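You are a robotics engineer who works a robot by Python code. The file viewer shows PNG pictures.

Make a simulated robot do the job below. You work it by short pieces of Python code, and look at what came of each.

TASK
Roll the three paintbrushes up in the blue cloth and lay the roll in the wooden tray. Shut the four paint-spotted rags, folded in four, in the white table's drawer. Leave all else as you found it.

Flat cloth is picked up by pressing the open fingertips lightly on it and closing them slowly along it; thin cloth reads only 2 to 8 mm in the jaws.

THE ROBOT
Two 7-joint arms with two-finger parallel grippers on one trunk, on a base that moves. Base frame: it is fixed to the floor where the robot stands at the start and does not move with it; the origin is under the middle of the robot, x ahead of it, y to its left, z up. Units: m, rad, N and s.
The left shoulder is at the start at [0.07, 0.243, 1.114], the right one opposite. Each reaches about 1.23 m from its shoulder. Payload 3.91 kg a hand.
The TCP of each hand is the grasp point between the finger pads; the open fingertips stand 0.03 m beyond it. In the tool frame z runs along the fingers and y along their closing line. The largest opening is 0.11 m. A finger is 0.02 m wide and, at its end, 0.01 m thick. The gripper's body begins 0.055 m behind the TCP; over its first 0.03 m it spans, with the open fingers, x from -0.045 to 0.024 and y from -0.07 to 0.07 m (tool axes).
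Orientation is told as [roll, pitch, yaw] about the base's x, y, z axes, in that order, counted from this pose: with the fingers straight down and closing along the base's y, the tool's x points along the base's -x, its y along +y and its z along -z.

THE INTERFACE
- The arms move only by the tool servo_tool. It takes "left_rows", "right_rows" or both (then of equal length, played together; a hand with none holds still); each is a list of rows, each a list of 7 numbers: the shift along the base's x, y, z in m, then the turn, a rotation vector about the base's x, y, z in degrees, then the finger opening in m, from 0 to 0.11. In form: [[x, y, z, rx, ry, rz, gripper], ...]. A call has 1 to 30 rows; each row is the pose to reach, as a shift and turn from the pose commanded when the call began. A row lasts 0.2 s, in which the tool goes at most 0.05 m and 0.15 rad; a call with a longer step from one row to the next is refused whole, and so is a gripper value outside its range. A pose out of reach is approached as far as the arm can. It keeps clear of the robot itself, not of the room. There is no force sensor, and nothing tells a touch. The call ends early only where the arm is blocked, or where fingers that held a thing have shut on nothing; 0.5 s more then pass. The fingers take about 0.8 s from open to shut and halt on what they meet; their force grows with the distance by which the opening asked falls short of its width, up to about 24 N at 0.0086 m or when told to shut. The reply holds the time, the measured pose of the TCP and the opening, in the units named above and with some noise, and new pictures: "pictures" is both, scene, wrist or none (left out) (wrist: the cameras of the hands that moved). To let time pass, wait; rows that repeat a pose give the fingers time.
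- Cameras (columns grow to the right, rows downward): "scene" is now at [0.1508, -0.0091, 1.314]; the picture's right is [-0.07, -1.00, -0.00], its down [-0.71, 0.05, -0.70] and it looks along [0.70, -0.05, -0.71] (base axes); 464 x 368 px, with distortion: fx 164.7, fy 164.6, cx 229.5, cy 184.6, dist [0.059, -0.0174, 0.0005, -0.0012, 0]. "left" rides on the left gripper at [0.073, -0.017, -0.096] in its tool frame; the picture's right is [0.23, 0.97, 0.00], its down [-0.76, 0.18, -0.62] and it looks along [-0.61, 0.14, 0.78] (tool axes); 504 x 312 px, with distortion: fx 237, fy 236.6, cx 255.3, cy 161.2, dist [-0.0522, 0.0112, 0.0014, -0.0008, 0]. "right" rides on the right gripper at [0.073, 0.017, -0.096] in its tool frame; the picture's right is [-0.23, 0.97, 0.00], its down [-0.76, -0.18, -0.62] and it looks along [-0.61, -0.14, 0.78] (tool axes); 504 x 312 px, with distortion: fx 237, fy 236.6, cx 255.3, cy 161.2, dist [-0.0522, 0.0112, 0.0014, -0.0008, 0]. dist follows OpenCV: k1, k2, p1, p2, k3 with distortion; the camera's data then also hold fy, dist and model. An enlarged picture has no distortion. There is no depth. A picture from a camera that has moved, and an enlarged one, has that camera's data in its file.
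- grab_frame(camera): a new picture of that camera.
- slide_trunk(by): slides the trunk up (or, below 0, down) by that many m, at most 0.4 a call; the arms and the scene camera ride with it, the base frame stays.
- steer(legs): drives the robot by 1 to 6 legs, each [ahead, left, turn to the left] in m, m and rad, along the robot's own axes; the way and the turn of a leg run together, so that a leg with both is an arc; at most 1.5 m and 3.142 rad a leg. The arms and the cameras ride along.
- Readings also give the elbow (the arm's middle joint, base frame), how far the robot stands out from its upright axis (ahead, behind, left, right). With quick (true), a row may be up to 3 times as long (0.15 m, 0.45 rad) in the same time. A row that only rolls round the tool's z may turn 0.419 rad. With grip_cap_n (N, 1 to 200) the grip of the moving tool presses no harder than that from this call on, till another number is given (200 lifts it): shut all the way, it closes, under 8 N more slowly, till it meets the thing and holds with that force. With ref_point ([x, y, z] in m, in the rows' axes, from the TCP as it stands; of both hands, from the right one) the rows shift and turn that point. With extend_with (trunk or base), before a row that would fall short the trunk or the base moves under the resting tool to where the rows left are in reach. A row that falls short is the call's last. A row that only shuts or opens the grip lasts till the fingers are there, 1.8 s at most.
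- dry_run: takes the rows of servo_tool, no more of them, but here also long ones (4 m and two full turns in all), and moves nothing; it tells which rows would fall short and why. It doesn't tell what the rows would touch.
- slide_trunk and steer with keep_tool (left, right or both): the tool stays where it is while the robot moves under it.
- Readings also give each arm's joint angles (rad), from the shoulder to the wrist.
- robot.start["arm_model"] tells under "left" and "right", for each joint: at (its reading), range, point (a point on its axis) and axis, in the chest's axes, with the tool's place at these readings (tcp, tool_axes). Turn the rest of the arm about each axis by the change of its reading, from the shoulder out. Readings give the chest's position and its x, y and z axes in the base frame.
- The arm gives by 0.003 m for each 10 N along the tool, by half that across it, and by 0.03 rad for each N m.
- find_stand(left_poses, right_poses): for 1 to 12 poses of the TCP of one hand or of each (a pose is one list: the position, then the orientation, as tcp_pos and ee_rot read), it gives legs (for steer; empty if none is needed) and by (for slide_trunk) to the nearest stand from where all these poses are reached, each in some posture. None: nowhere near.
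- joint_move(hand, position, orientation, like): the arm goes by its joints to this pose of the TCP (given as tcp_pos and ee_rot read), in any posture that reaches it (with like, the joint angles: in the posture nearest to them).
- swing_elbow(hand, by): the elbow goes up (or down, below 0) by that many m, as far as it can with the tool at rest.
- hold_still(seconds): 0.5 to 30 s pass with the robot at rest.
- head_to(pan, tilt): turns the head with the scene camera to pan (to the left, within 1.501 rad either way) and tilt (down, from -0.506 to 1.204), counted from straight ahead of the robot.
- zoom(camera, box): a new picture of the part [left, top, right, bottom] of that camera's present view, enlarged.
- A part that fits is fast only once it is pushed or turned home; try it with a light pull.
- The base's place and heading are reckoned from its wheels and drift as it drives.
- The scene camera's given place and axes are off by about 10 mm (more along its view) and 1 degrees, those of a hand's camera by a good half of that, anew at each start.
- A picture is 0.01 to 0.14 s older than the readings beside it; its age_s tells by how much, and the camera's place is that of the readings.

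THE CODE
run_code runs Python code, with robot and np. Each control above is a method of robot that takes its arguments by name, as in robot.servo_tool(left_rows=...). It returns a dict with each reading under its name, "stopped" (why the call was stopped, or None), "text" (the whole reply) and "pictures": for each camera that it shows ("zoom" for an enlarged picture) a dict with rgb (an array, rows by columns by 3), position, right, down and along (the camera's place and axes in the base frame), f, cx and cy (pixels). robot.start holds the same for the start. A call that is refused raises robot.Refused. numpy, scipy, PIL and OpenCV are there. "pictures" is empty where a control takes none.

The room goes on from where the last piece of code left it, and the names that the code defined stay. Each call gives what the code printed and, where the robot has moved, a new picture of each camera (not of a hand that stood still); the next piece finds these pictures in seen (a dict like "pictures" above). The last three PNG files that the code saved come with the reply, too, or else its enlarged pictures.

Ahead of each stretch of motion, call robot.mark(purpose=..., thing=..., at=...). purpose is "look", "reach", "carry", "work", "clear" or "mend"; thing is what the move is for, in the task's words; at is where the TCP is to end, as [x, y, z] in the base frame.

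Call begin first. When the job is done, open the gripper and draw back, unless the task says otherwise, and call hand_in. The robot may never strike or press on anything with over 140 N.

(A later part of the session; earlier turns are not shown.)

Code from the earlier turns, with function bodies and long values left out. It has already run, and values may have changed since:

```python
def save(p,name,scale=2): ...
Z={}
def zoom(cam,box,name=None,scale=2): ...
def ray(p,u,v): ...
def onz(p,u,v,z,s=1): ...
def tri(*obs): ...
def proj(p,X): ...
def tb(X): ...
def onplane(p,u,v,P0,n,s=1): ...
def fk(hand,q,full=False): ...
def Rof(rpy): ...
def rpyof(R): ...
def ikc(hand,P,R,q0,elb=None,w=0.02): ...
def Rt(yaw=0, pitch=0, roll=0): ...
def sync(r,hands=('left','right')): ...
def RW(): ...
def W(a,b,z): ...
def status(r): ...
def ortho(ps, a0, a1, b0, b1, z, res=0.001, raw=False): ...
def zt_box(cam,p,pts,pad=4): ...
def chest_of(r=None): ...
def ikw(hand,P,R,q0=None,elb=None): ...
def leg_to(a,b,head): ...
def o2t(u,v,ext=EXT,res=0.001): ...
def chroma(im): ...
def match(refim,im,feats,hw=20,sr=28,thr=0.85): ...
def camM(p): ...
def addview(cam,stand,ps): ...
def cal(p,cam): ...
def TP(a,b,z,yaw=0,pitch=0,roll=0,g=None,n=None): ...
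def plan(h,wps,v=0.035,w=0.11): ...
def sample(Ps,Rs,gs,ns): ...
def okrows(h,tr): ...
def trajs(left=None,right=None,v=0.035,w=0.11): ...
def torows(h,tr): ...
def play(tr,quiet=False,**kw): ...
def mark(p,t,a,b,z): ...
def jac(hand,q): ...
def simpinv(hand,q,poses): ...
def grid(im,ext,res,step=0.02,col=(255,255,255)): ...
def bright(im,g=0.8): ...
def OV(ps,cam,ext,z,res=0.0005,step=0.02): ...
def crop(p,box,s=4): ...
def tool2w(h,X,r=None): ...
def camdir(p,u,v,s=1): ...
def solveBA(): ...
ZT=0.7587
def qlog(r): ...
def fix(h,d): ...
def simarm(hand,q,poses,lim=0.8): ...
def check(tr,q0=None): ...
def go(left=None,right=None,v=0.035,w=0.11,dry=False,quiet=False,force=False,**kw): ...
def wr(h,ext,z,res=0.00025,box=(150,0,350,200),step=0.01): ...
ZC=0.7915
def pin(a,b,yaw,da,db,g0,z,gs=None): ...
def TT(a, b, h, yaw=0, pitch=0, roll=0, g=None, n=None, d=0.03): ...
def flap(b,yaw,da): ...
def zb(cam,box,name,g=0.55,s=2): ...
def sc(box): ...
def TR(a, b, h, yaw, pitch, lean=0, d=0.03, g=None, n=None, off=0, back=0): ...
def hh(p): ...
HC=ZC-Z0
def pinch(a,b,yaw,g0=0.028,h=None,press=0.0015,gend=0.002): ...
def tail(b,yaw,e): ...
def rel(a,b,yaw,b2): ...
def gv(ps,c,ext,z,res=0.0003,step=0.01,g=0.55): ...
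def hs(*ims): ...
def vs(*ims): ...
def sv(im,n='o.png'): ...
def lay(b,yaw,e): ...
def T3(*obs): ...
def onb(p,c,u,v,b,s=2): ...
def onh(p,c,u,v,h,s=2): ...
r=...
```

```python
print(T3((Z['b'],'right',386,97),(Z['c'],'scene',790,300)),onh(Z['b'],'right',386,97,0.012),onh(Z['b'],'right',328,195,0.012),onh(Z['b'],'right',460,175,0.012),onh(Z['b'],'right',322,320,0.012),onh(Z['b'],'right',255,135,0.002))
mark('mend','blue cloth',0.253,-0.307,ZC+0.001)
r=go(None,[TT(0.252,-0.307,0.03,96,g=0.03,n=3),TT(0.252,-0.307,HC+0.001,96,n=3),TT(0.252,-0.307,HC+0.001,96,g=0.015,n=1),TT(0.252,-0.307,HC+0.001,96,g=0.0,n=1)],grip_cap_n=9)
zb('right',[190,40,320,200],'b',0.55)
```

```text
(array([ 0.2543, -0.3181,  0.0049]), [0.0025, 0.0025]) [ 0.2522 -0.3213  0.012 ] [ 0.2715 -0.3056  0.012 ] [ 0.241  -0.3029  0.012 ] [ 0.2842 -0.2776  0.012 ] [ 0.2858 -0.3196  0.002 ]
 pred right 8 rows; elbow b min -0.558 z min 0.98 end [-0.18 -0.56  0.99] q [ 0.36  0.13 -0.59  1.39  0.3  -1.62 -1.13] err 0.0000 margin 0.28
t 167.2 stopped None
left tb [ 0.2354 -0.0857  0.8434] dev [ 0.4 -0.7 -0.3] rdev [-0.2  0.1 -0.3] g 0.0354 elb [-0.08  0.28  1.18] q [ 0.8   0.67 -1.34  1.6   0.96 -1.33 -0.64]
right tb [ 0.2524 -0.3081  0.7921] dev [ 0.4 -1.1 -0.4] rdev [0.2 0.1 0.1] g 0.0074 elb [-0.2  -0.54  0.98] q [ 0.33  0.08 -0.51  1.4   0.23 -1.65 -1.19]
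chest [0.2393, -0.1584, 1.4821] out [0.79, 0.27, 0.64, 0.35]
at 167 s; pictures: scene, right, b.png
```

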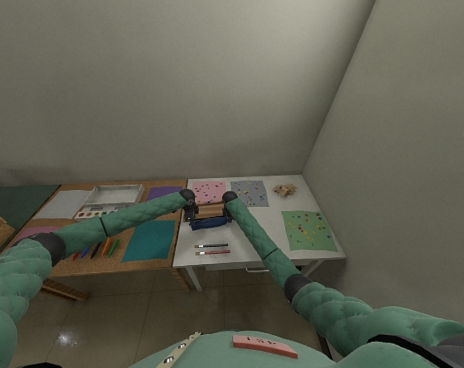

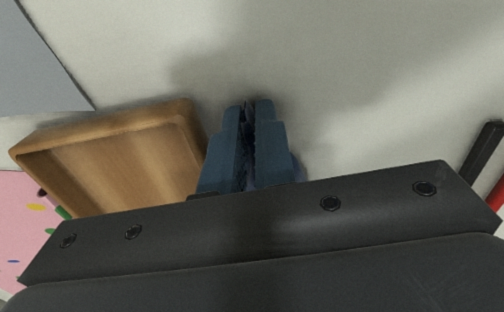

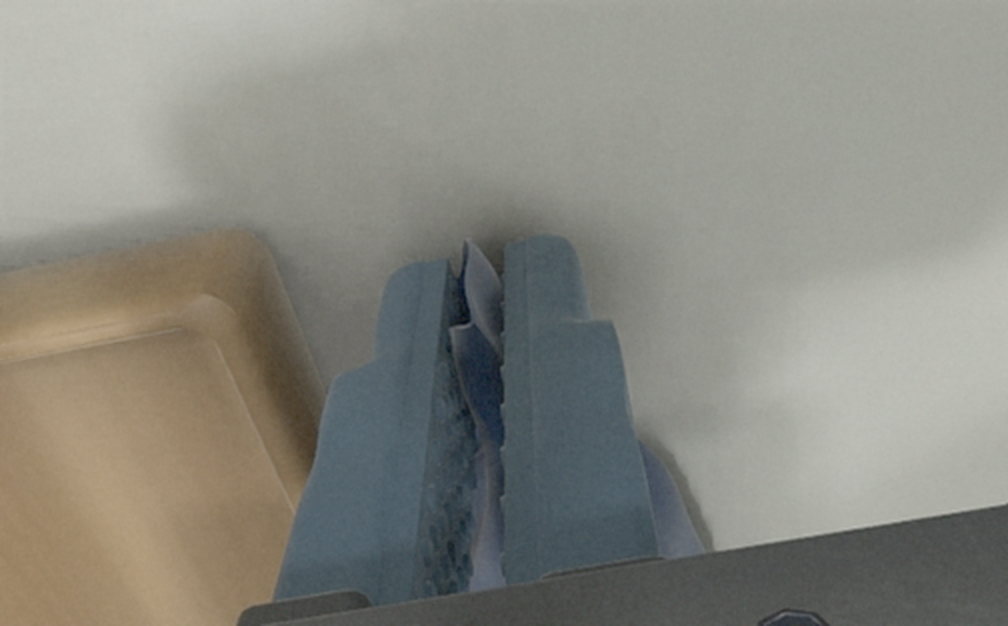

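```python
fix('right',(0.3,-0.7,-0.4));fix('left',(0.3,-0.6,-0.2))
mark('mend','blue cloth',0.205,-0.605,ZT+0.037)
r=go([TT(0.24,-0.095,0.055,-89,n=2),TT(0.255,-0.12,0.055,-87,n=5),TT(0.272,-0.165,0.045,-85,g=0.025,n=5),TT(0.272,-0.165,0.045,-85,n=1),TT(0.272,-0.165,0.045,-85,n=2),TT(0.272,-0.165,0.045,-85,n=2)],
     [TT(0.24,-0.335,0.008,93,n=2),TT(0.21,-0.47,0.008,90,n=5),TT(0.205,-0.605,0.006,90,n=5),TT(0.205,-0.605,0.006,90,g=0.028,n=1),TT(0.205,-0.603,0.03,90,n=2),TT(0.22,-0.575,0.055,90,n=2)])
zb('left',[150,0,360,200],'a',0.55);zb('right',[150,0,360,200],'b',0.55)
p1=sc([175,185,245,240]);p2=sc([228,200,292,245])
sv(gv([p1,p2],'scene',(0.15,0.46,-0.64,0.02),ZT+0.022,0.0005,0.02,0.6))
```

```text
pred left 17 rows; elbow b min 0.205 z min 1.15 end [-0.04  0.21  1.15] q [ 0.82  0.5  -1.33  1.45  0.94 -1.35 -0.55] err 0.0000 margin 0.65
 pred right 17 rows; elbow b min -0.752 z min 0.98 end [-0.25 -0.75  1.02] q [ 0.25  0.48 -0.41  1.62  0.54 -1.66 -1.18] err 0.0000 margin 0.35
t 172.0 stopped None
left tb [ 0.2726 -0.1646  0.8333] dev [ 0.6  0.4 -0.4] rdev [-0.2  0.2 -0.2] g 0.0254 elb [-0.04  0.21  1.16] q [ 0.83  0.52 -1.34  1.47  0.95 -1.35 -0.55]
right tb [ 0.2201 -0.5742  0.8437] dev [ 0.1  0.8 -0. ] rdev [-0.   0.2  0.2] g 0.0284 elb [-0.27 -0.7   0.99] q [ 0.2   0.37 -0.27  1.64  0.41 -1.73 -1.28]
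chest [0.2407, -0.1615, 1.4831] out [0.81, 0.27, 0.57, 0.52]
at 172 s; pictures: scene, right, left, a.png, b.png, o.png
```

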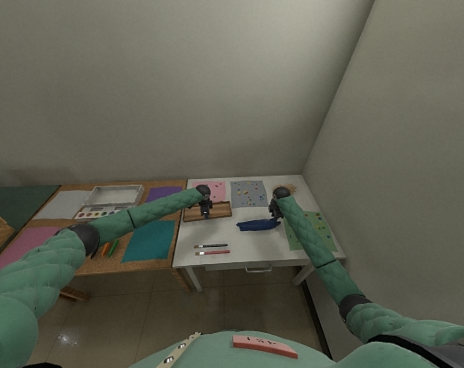

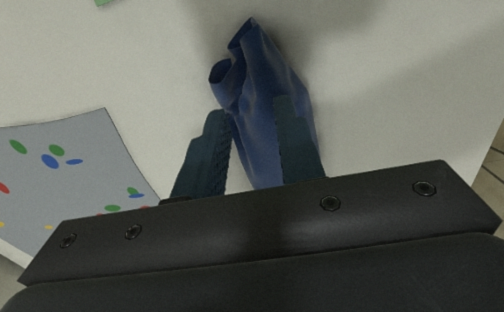

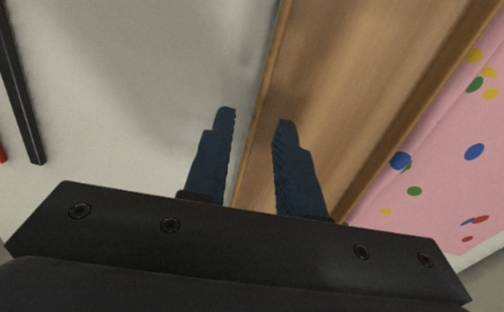

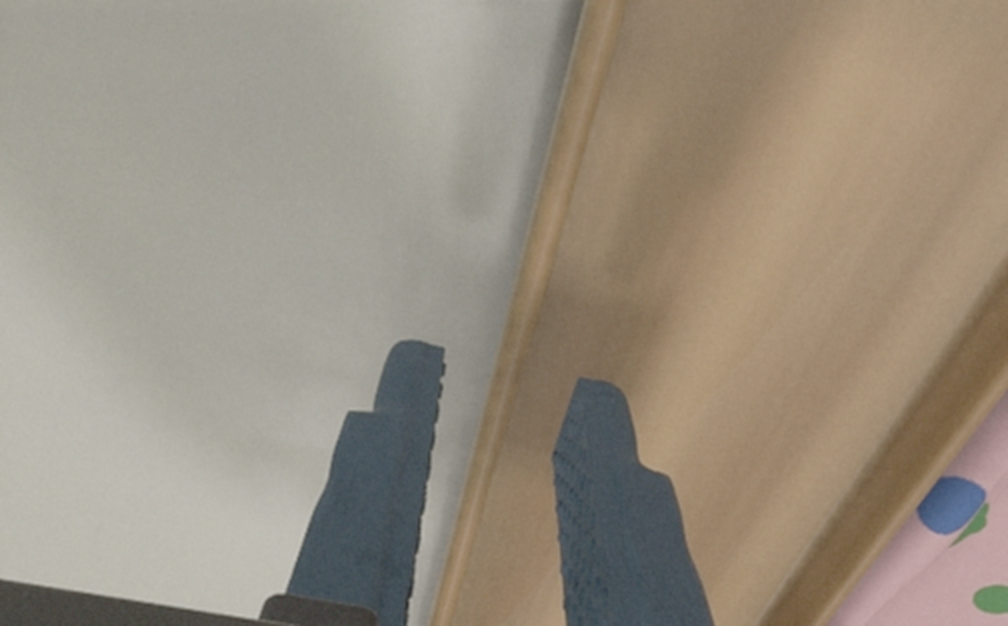

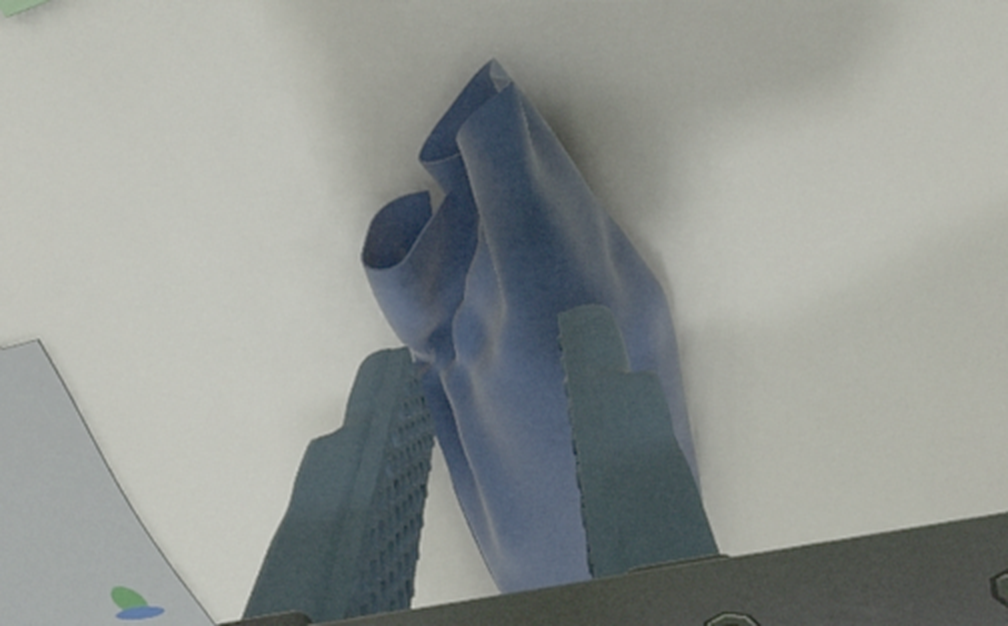

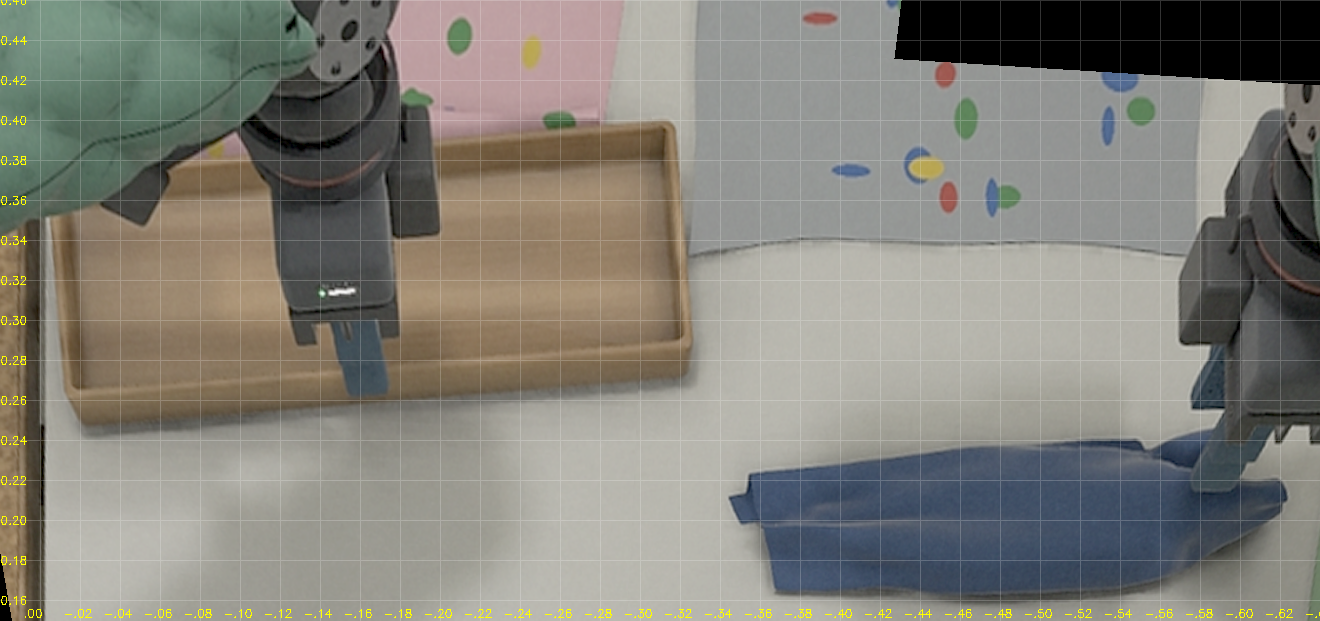

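```python
mark('mend','wooden tray',0.203,-0.171,ZT+0.041)
r=go([TT(0.2768,-0.167,0.028,-85.4,g=0.02,n=2),TT(0.2768,-0.167,0.0105,-85.4,n=2),TT(0.2768,-0.167,0.0105,-85.4,g=0,n=1)],grip_cap_n=15)
assert 0.002<r['left_grip_width']<0.009
r=go([TT(0.24,-0.169,0.011,-86.3,n=3),TT(0.203,-0.171,0.0105,-87.2,n=3),TT(0.203,-0.171,0.0105,-87.2,g=0.02,n=1),TT(0.203,-0.171,0.035,-87.2,n=2),TT(0.208,-0.22,0.055,-88,n=2),TT(0.215,-0.345,0.05,-90,g=0.026,n=4)])
zb('left',[170,20,340,190],'a',0.55);zb('right',[190,10,300,150],'b',0.55)
p1=sc([175,180,245,240]);p2=sc([228,200,292,245])
sv(gv([p1,p2],'scene',(0.15,0.46,-0.64,0.02),ZT+0.01,0.0005,0.02,0.6))
```

```text
pred left 5 rows; elbow b min 0.188 z min 1.14 end [-0.04  0.19  1.14] q [ 0.81  0.47 -1.35  1.37  0.93 -1.3  -0.58] err 0.0000 margin 0.67
t 174.7 stopped None
left tb [ 0.2769 -0.1665  0.7989] dev [ 0.1  0.5 -0.3] rdev [-0.1 -0.  -0.1] g 0.0048 elb [-0.05  0.19  1.15] q [ 0.8   0.48 -1.34  1.39  0.93 -1.3  -0.58]
right tb [ 0.2199 -0.5746  0.8438] dev [-0.1  0.4  0.1] rdev [-0.   0.2  0.1] g 0.0284 elb [-0.27 -0.7   0.99] q [ 0.2   0.37 -0.27  1.64  0.41 -1.73 -1.29]
chest [0.2406, -0.1618, 1.4832] out [0.82, 0.27, 0.56, 0.52]
 pred left 15 rows; elbow b min 0.089 z min 1.13 end [-0.01  0.09  1.13] q [ 0.82  0.28 -1.4   1.44  0.86 -1.42 -0.43] err 0.0000 margin 0.58
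t 178.5 stopped None
left tb [ 0.2147 -0.3448  0.8385] dev [-0.3  0.2 -0.2] rdev [ 0.   0.2 -0.1] g 0.0246 elb [-0.02  0.09  1.13] q [ 0.82  0.29 -1.4   1.46  0.86 -1.43 -0.42]
right tb [ 0.2201 -0.5749  0.844 ] dev [0.1 0.1 0.3] rdev [-0.   0.2  0.1] g 0.0284 elb [-0.27 -0.7   0.99] q [ 0.2   0.37 -0.27  1.64  0.41 -1.73 -1.28]
chest [0.2411, -0.1632, 1.4821] out [0.75, 0.27, 0.45, 0.52]
at 179 s; pictures: scene, left, a.png, b.png, o.png
```

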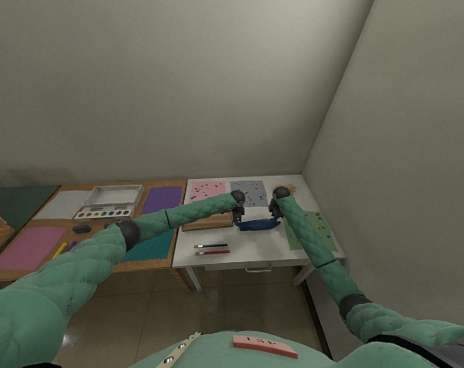

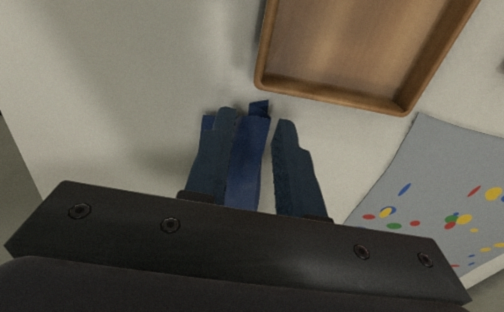

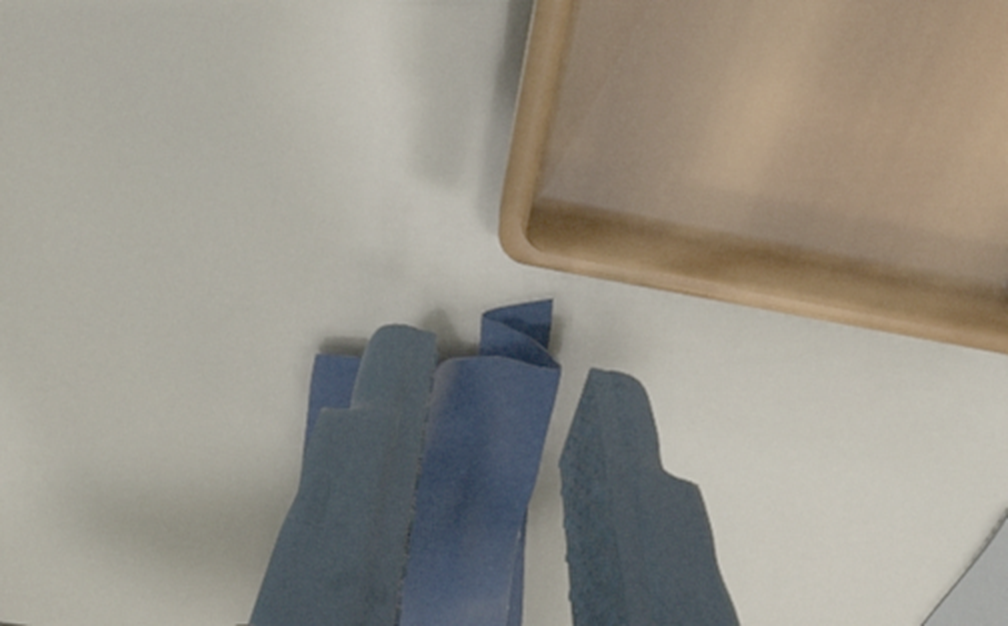

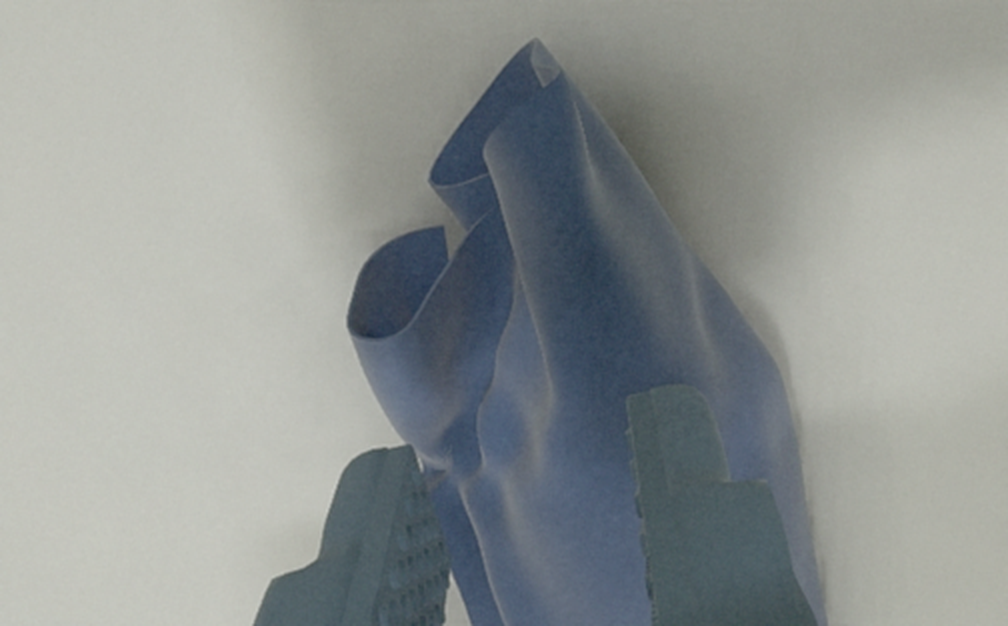

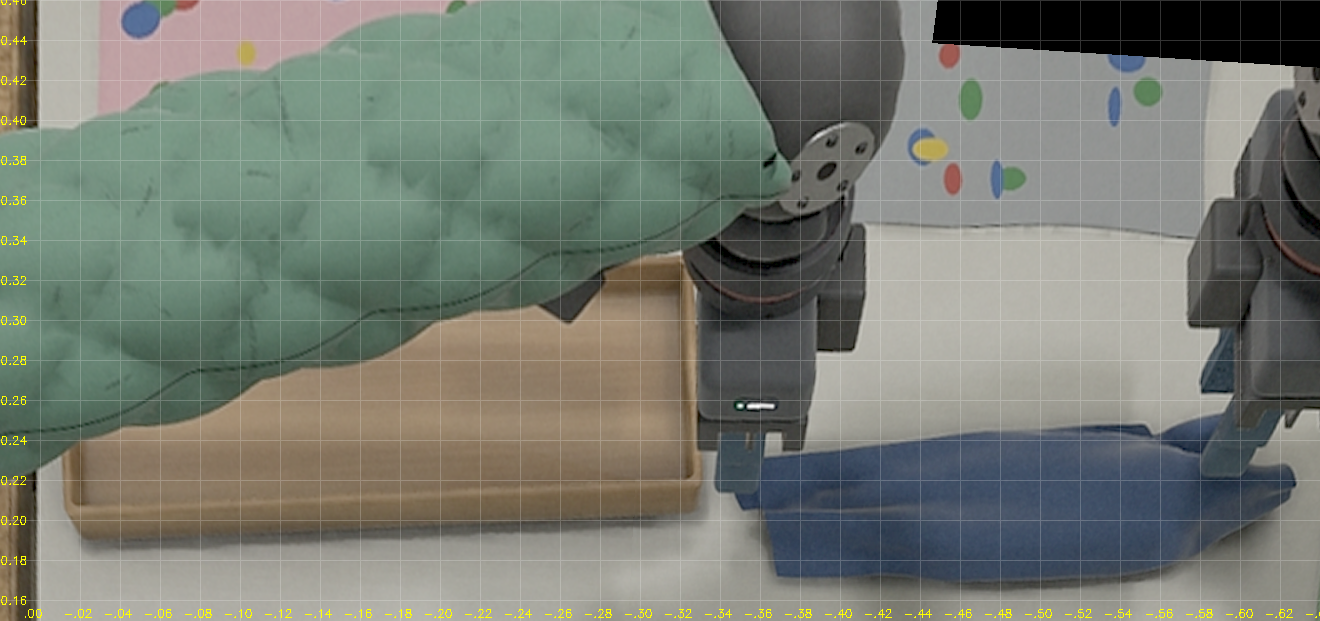

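```python
ext=(0.17,0.27,-0.64,-0.53)
i1=hs(gv([Z['b']],'right',ext,ZT+0.010,0.00022),gv([p2],'scene',ext,ZT+0.010,0.00022))
ext=(0.17,0.27,-0.42,-0.31)
i2=hs(gv([Z['a']],'left',ext,ZT+0.008,0.00022),gv([p2],'scene',ext,ZT+0.008,0.00022))
sv(vs(i1,i2))
```

```text
at 179 s; pictures: o.png
```

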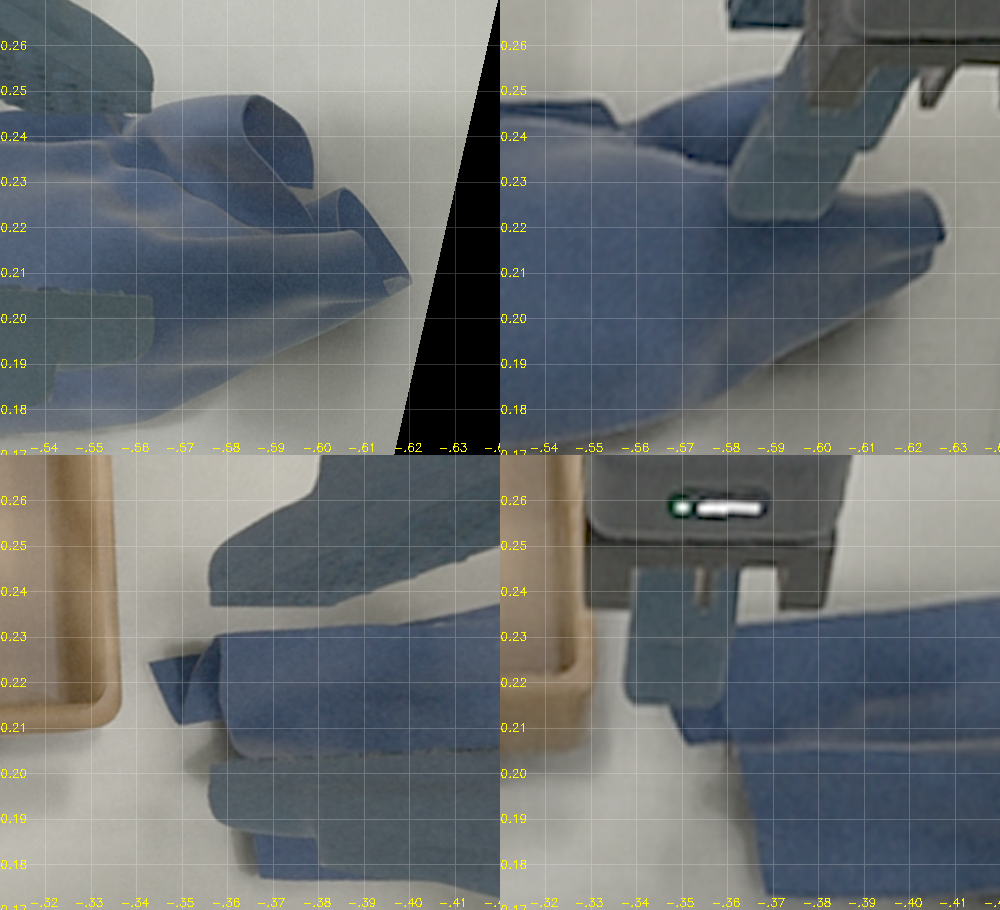

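```python
mark('mend','blue cloth',0.219,-0.349,ZC)
r=go([TT(0.219,-0.349,0.022,-90,g=0.026,n=3),TT(0.219,-0.349,HC-0.0003,-90,n=3),TT(0.219,-0.349,HC-0.0003,-90,g=0.012,n=1),TT(0.219,-0.349,HC-0.0003,-90,g=0,n=1)],
     [TT(0.2395,-0.589,0.024,90,g=0.021,n=3),TT(0.2395,-0.589,HC+0.001,90,n=3),TT(0.2395,-0.589,HC+0.001,90,g=0.012,n=1),TT(0.2395,-0.589,HC+0.001,90,g=0,n=1)],grip_cap_n=10)
if min(r['left_grip_width'],r['right_grip_width'])>0.001:
    mark('mend','blue cloth',0.19,-0.349,ZT+0.12)
    r=go([TT(0.222,-0.352,0.03,-90,-5,n=3),TT(0.205,-0.352,0.085,-90,-20,n=4)],[TT(0.238,-0.589,0.03,90,-5,n=3),TT(0.21,-0.59,0.085,90,-20,n=4)])
zb('left',[130,0,380,200],'a',0.55);zb('right',[130,0,380,200],'b',0.55);zb('scene',[228,195,292,245],'c',0.55)
```

```text
pred left 8 rows; elbow b min 0.070 z min 1.11 end [-0.02  0.07  1.11] q [ 0.79  0.25 -1.41  1.34  0.84 -1.36 -0.46] err 0.0000 margin 0.60
 pred right 8 rows; elbow b min -0.719 z min 1.00 end [-0.24 -0.72  1.01] q [ 0.25  0.41 -0.36  1.48  0.47 -1.59 -1.28] err 0.0000 margin 0.32
t 182.3 stopped None
left tb [ 0.2189 -0.3494  0.792 ] dev [-0.1 -0.4  0.8] rdev [ 0.   0.3 -0. ] g 0.0028 elb [-0.03  0.07  1.11] q [ 0.79  0.26 -1.41  1.36  0.84 -1.36 -0.46]
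right tb [ 0.2393 -0.5894  0.7924] dev [-0.2 -0.4 -0.1] rdev [-0.   0.1  0.2] g 0.0022 elb [-0.26 -0.69  0.99] q [ 0.22  0.36 -0.28  1.5   0.4  -1.62 -1.33]
chest [0.2408, -0.1636, 1.4824] out [0.77, 0.27, 0.43, 0.51]
 pred left 7 rows; elbow b min 0.074 z min 1.11 end [-0.02  0.12  1.13] q [ 0.81  0.34 -1.47  1.65  0.5  -1.39 -0.21] err 0.0000 margin 0.62
 pred right 7 rows; elbow b min -0.729 z min 0.99 end [-0.34 -0.73  0.99] q [ 0.05  0.42 -0.22  1.83  0.32 -1.43 -1.26] err 0.0000 margin 0.41
t 184.1 stopped None
left tb [ 0.1948 -0.3515  0.8722] dev [0.  0.5 0.3] rdev [-0.1  0.3 -0. ] g 0.0026 elb [-0.03  0.12  1.13] q [ 0.82  0.35 -1.47  1.67  0.51 -1.39 -0.21]
right tb [ 0.1999 -0.5904  0.8721] dev [ 0.2 -0.4  0.2] rdev [-0.1  0.   0.2] g 0.0022 elb [-0.35 -0.73  0.99] q [ 0.04  0.42 -0.22  1.84  0.31 -1.44 -1.26]
chest [0.2388, -0.1643, 1.4825] out [0.71, 0.27, 0.47, 0.54]
at 184 s; pictures: scene, right, left, a.png, b.png, c.png
```

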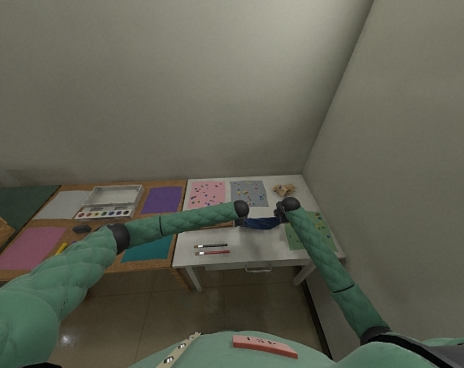

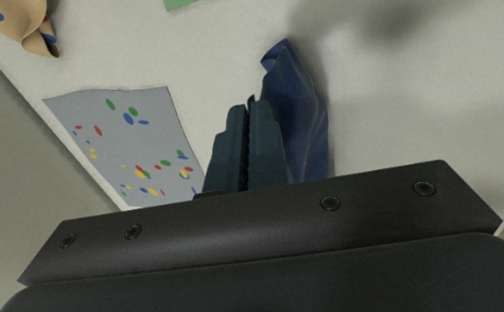

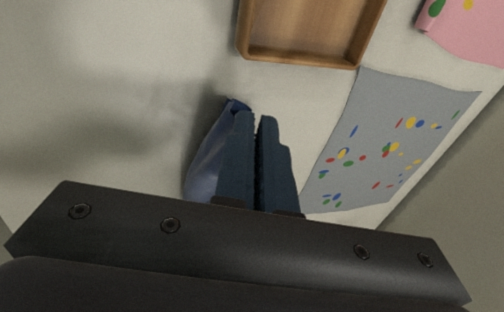

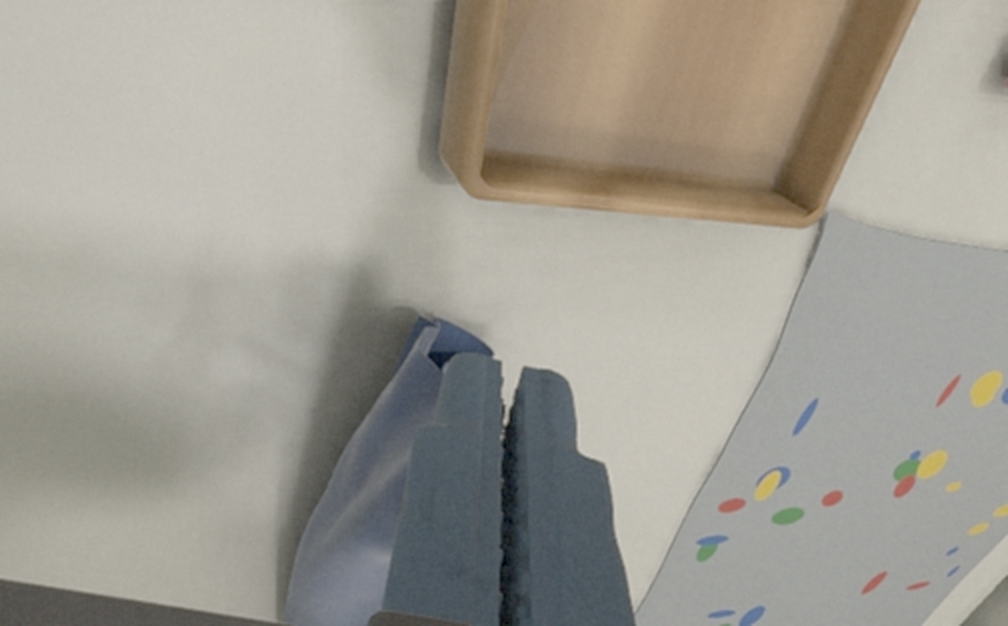

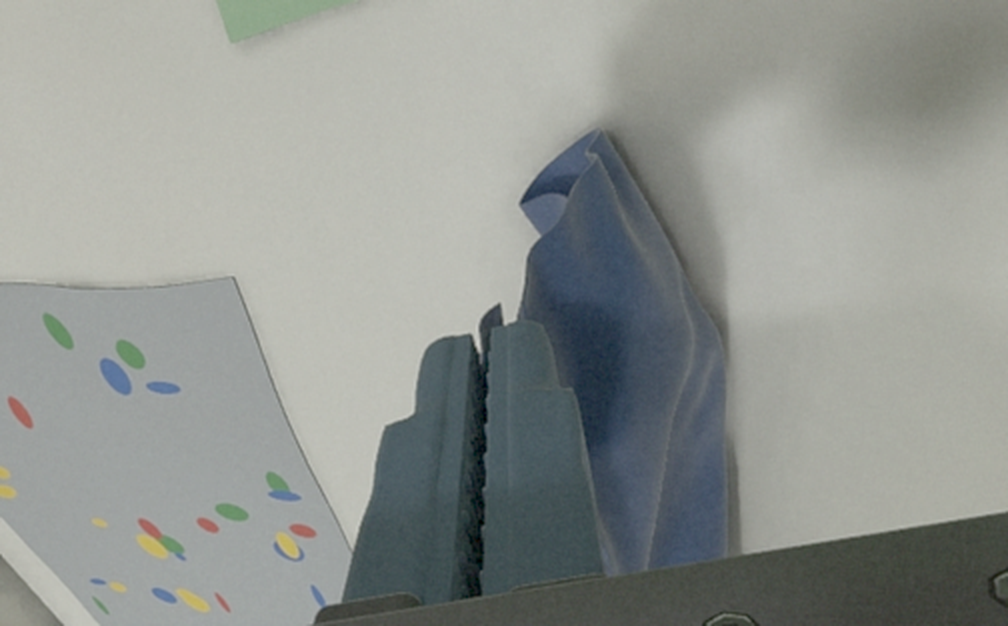

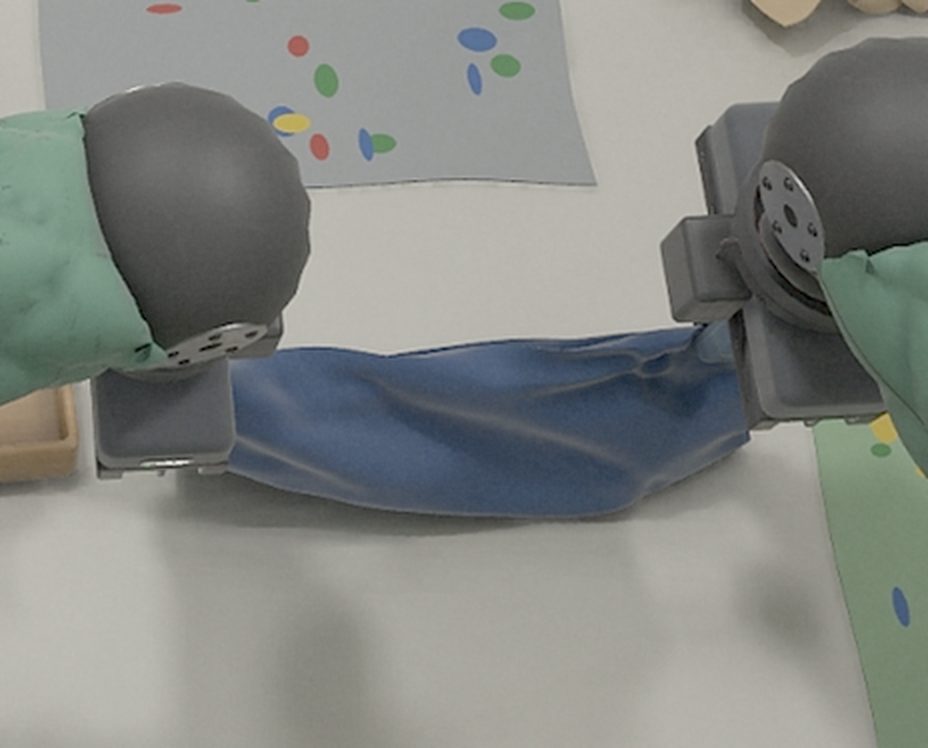

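```python
mark('mend','blue cloth',0.2,-0.349,ZT+0.2)
r=go([TT(0.205,-0.35,0.13,-90,-28,n=3),TT(0.215,-0.349,0.18,-90,-35,n=4)],[TT(0.208,-0.591,0.13,90,-28,n=3),TT(0.215,-0.592,0.18,90,-35,n=4)])
zb('left',[100,0,380,200],'a',0.55);zb('right',[130,0,410,200],'b',0.55);zb('scene',[228,190,298,245],'c',0.55)
```

```text
pred left 7 rows; elbow b min 0.124 z min 1.13 end [-0.01  0.14  1.15] q [ 0.87  0.38 -1.49  1.83  0.29 -1.47 -0.11] err 0.0000 margin 0.54
 pred right 7 rows; elbow b min -0.738 z min 0.99 end [-0.37 -0.74  0.99] q [-0.01  0.44 -0.16  2.02  0.26 -1.32 -1.24] err 0.0000 margin 0.50
t 186.2 stopped None
left tb [ 0.1972 -0.3496  0.9632] dev [-0.6 -0.6 -0.1] rdev [-0.1  0.2 -0.1] g 0.0026 elb [-0.02  0.14  1.15] q [ 0.87  0.39 -1.49  1.85  0.28 -1.48 -0.1 ]
right tb [ 0.198  -0.5922  0.9638] dev [ 0.2 -0.2  0.5] rdev [-0.3 -0.   0.1] g 0.0022 elb [-0.38 -0.74  0.99] q [-0.02  0.44 -0.16  2.04  0.25 -1.33 -1.24]
chest [0.2393, -0.1639, 1.4826] out [0.7, 0.27, 0.48, 0.55]
at 188 s; pictures: scene, right, left, a.png, b.png, c.png
```

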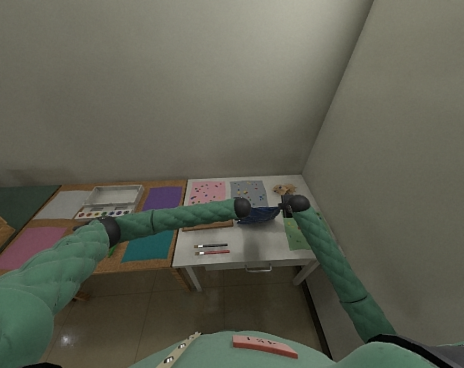

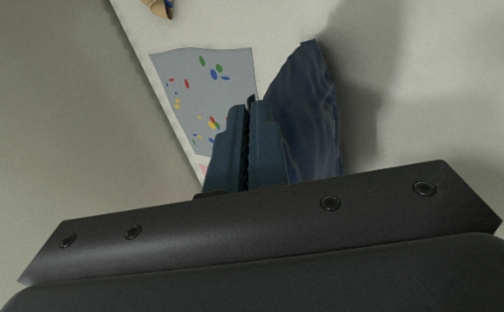

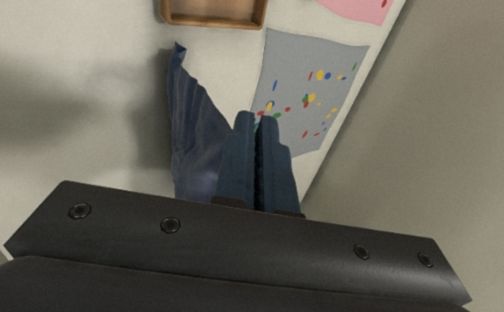

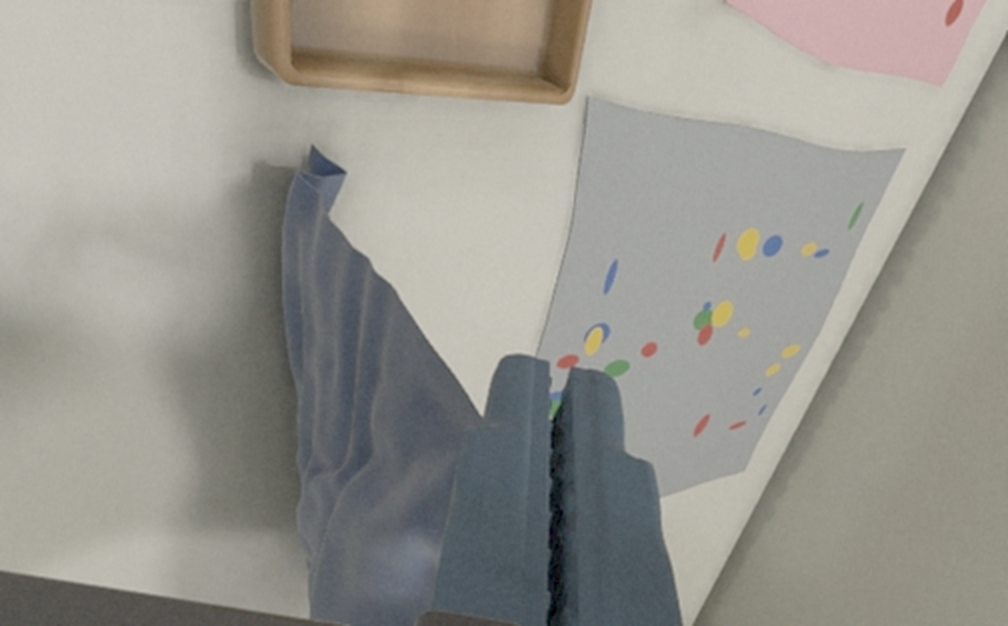

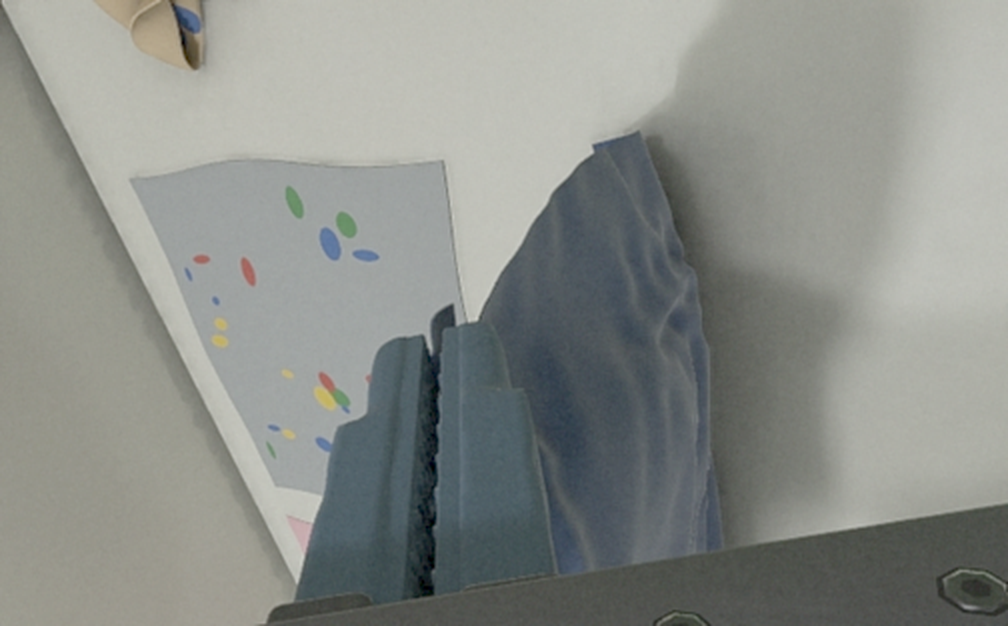

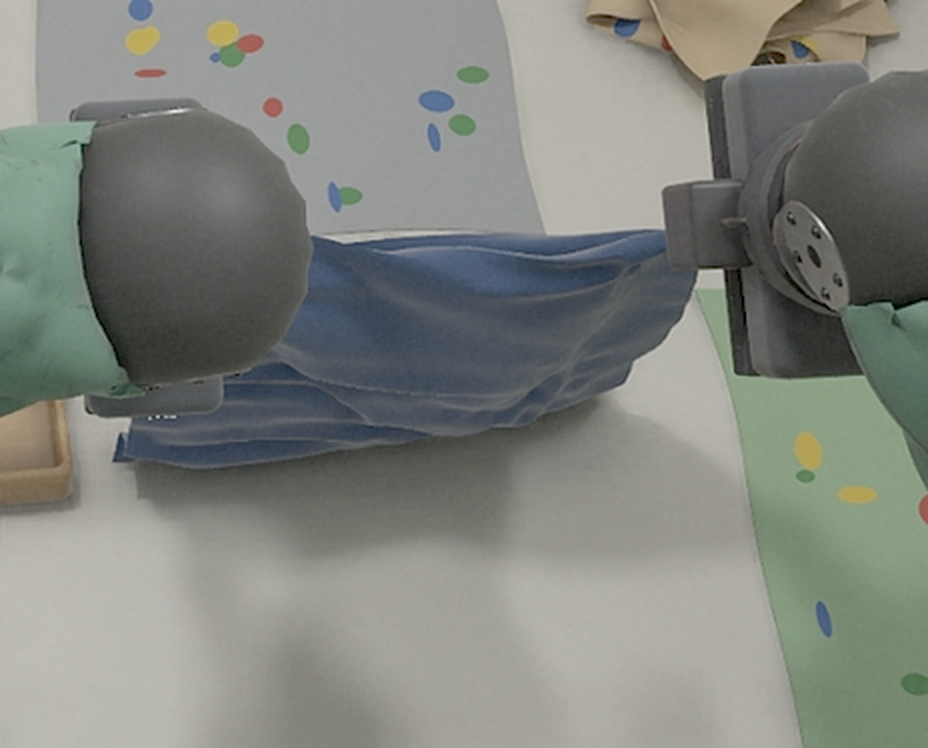

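```python
mark('mend','blue cloth',0.19,-0.349,ZT+0.265)
r=go([TT(0.215,-0.349,0.245,-90,-42,n=6)],[TT(0.215,-0.592,0.245,90,-42,n=6)])
zb('left',[100,0,380,200],'a',0.55);zb('right',[130,0,410,200],'b',0.55);zb('scene',[228,185,298,245],'c',0.55)
```

```text
pred left 6 rows; elbow b min 0.142 z min 1.15 end [-0.    0.15  1.17] q [ 0.91  0.4  -1.49  1.93  0.21 -1.55 -0.08] err 0.0000 margin 0.46
 pred right 6 rows; elbow b min -0.743 z min 0.99 end [-0.38 -0.74  0.99] q [-0.02  0.44 -0.12  2.12  0.23 -1.3  -1.23] err 0.0000 margin 0.39
t 190.0 stopped None
left tb [ 0.1949 -0.3494  1.026 ] dev [-0.  -0.4  0. ] rdev [ 0.   0.2 -0.2] g 0.0026 elb [-0.    0.15  1.17] q [ 0.9   0.4  -1.48  1.95  0.2  -1.56 -0.09]
right tb [ 0.1946 -0.5921  1.0262] dev [-0.4 -0.1  0.2] rdev [0.1 0.2 0.1] g 0.0022 elb [-0.38 -0.74  0.99] q [-0.03  0.45 -0.12  2.14  0.23 -1.31 -1.22]
chest [0.2394, -0.1641, 1.4829] out [0.7, 0.27, 0.49, 0.56]
at 192 s; pictures: scene, right, left, a.png, b.png, c.png
```

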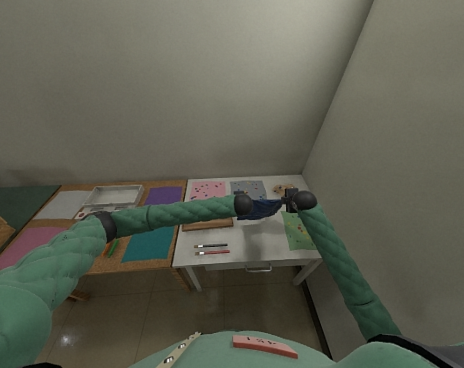

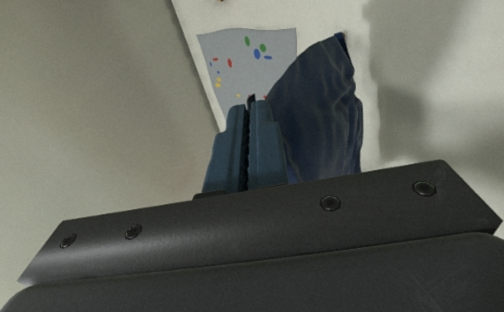

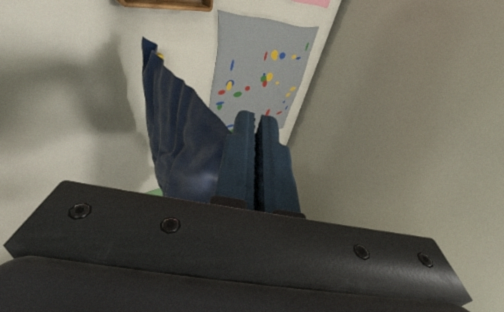

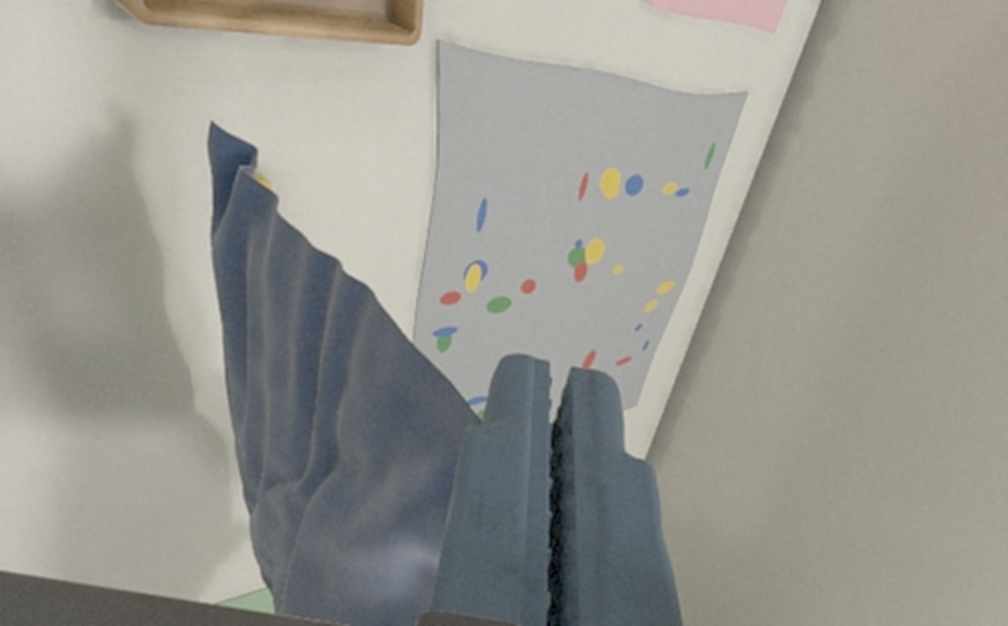

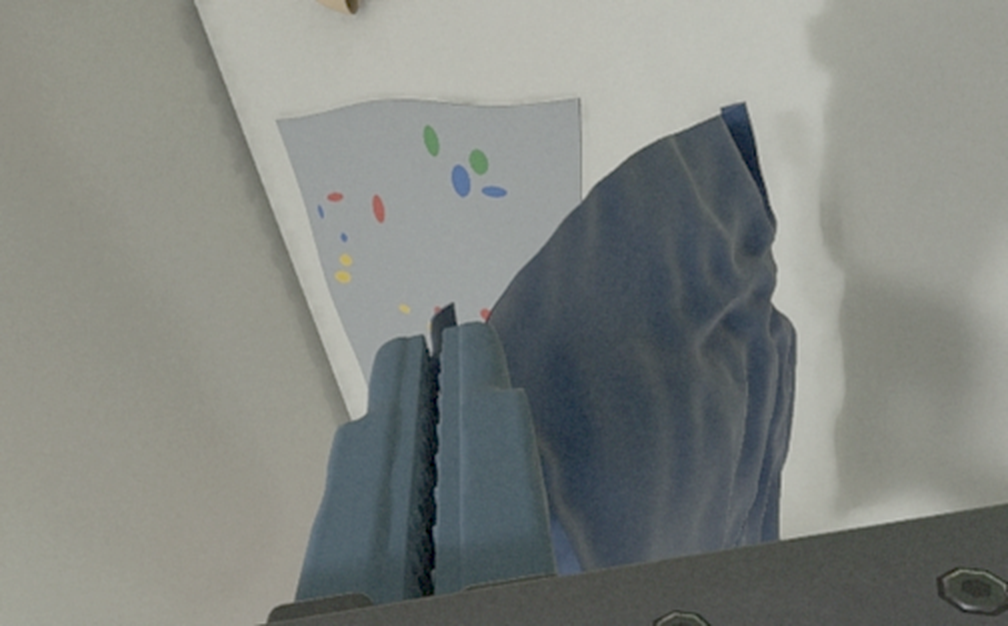

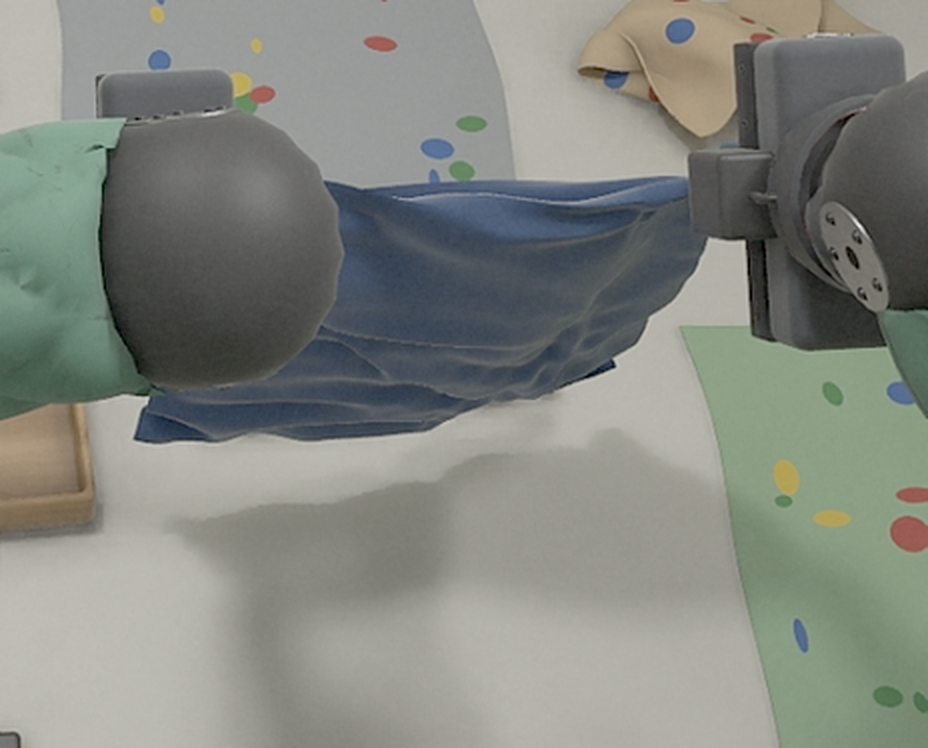

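```python
for h in (0.008,0.04,0.06): print(h,onh(Z['a'],'left',263,181,h))
print('left bottom corner',T3((Z['a'],'left',212,122),(Z['c'],'scene',135,440)),'right',T3((Z['b'],'right',745,103),(Z['c'],'scene',615,368)))
zb('left',[130,25,190,75],'d',0.55)
```

```text
0.008 [ 0.2621 -0.3871  0.008 ]
0.04 [ 0.2479 -0.3761  0.04  ]
0.06 [ 0.2389 -0.3693  0.06  ]
left bottom corner (array([ 0.2237, -0.3511,  0.0525]), [0.0012, 0.0012]) right (array([ 0.2396, -0.5896,  0.0617]), [0.0033, 0.0033])
at 192 s; pictures: d.png
```

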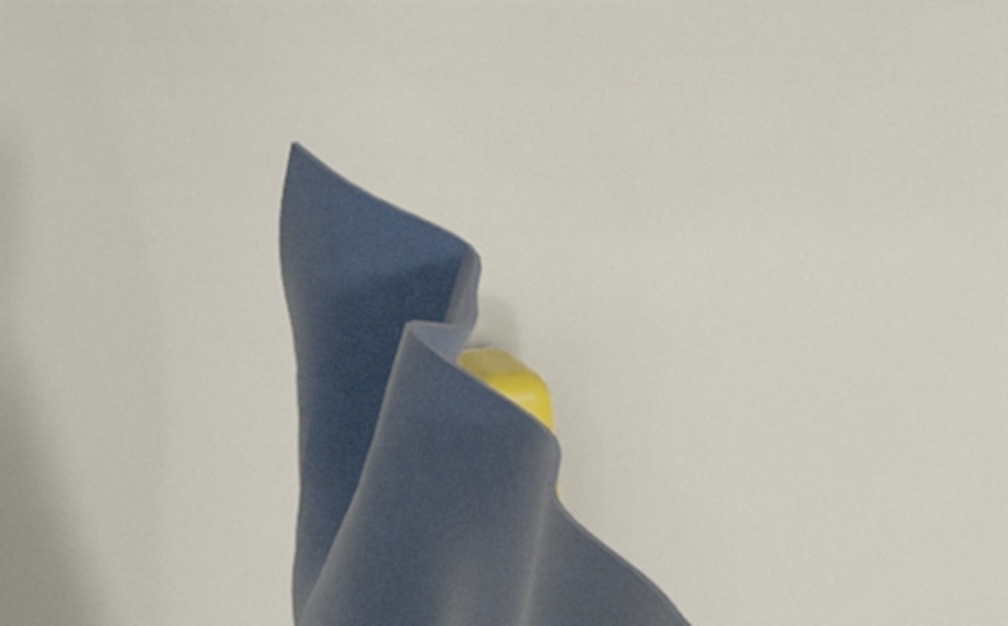

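```python
mark('mend','blue cloth',0.02,-0.349,ZT+0.035)
def layd(b,yaw): return [TT(0.228,b,0.195,yaw,-42,n=3),TT(0.18,b,0.14,yaw,-42,n=3),TT(0.125,b,0.085,yaw,-42,n=3),TT(0.07,b,0.036,yaw,-40,n=3),TT(0.035,b,0.014,yaw,-36,n=3)]
r=go(layd(-0.350,-90),layd(-0.595,90))
zb('left',[100,0,400,200],'a',0.55);zb('right',[110,0,410,200],'b',0.55)
p2=sc([226,200,296,262]);sv(gv([p2],'scene',(0.0,0.31,-0.64,-0.32),ZT+0.005,0.00033,0.02,0.55))
```

```text
pred left 15 rows; elbow b min 0.138 z min 1.06 end [-0.11  0.14  1.06] q [ 0.62  0.38 -1.68  1.83 -0.05 -1.45  0.1 ] err 0.0000 margin 0.49
 pred right 15 rows; elbow b min -0.741 z min 0.99 end [-0.57 -0.73  1.01] q [-0.42  0.41 -0.13  2.01  0.1  -0.92 -1.21] err 0.0000 margin 0.43
t 195.2 stopped None
left tb [ 0.0168 -0.3499  0.7972] dev [-0.6  0.1  0.2] rdev [ 0.3  0.3 -0.1] g 0.0026 elb [-0.11  0.14  1.06] q [ 0.63  0.38 -1.68  1.84 -0.04 -1.45  0.1 ]
right tb [ 0.0163 -0.5943  0.7974] dev [-1.   0.7  0.4] rdev [ 0.  -0.1  0.1] g 0.0022 elb [-0.58 -0.73  1.01] q [-0.43  0.41 -0.14  2.02  0.09 -0.92 -1.2 ]
chest [0.2357, -0.1655, 1.4825] out [0.52, 0.27, 0.48, 0.54]
at 195 s; pictures: scene, right, left, a.png, b.png, o.png
```

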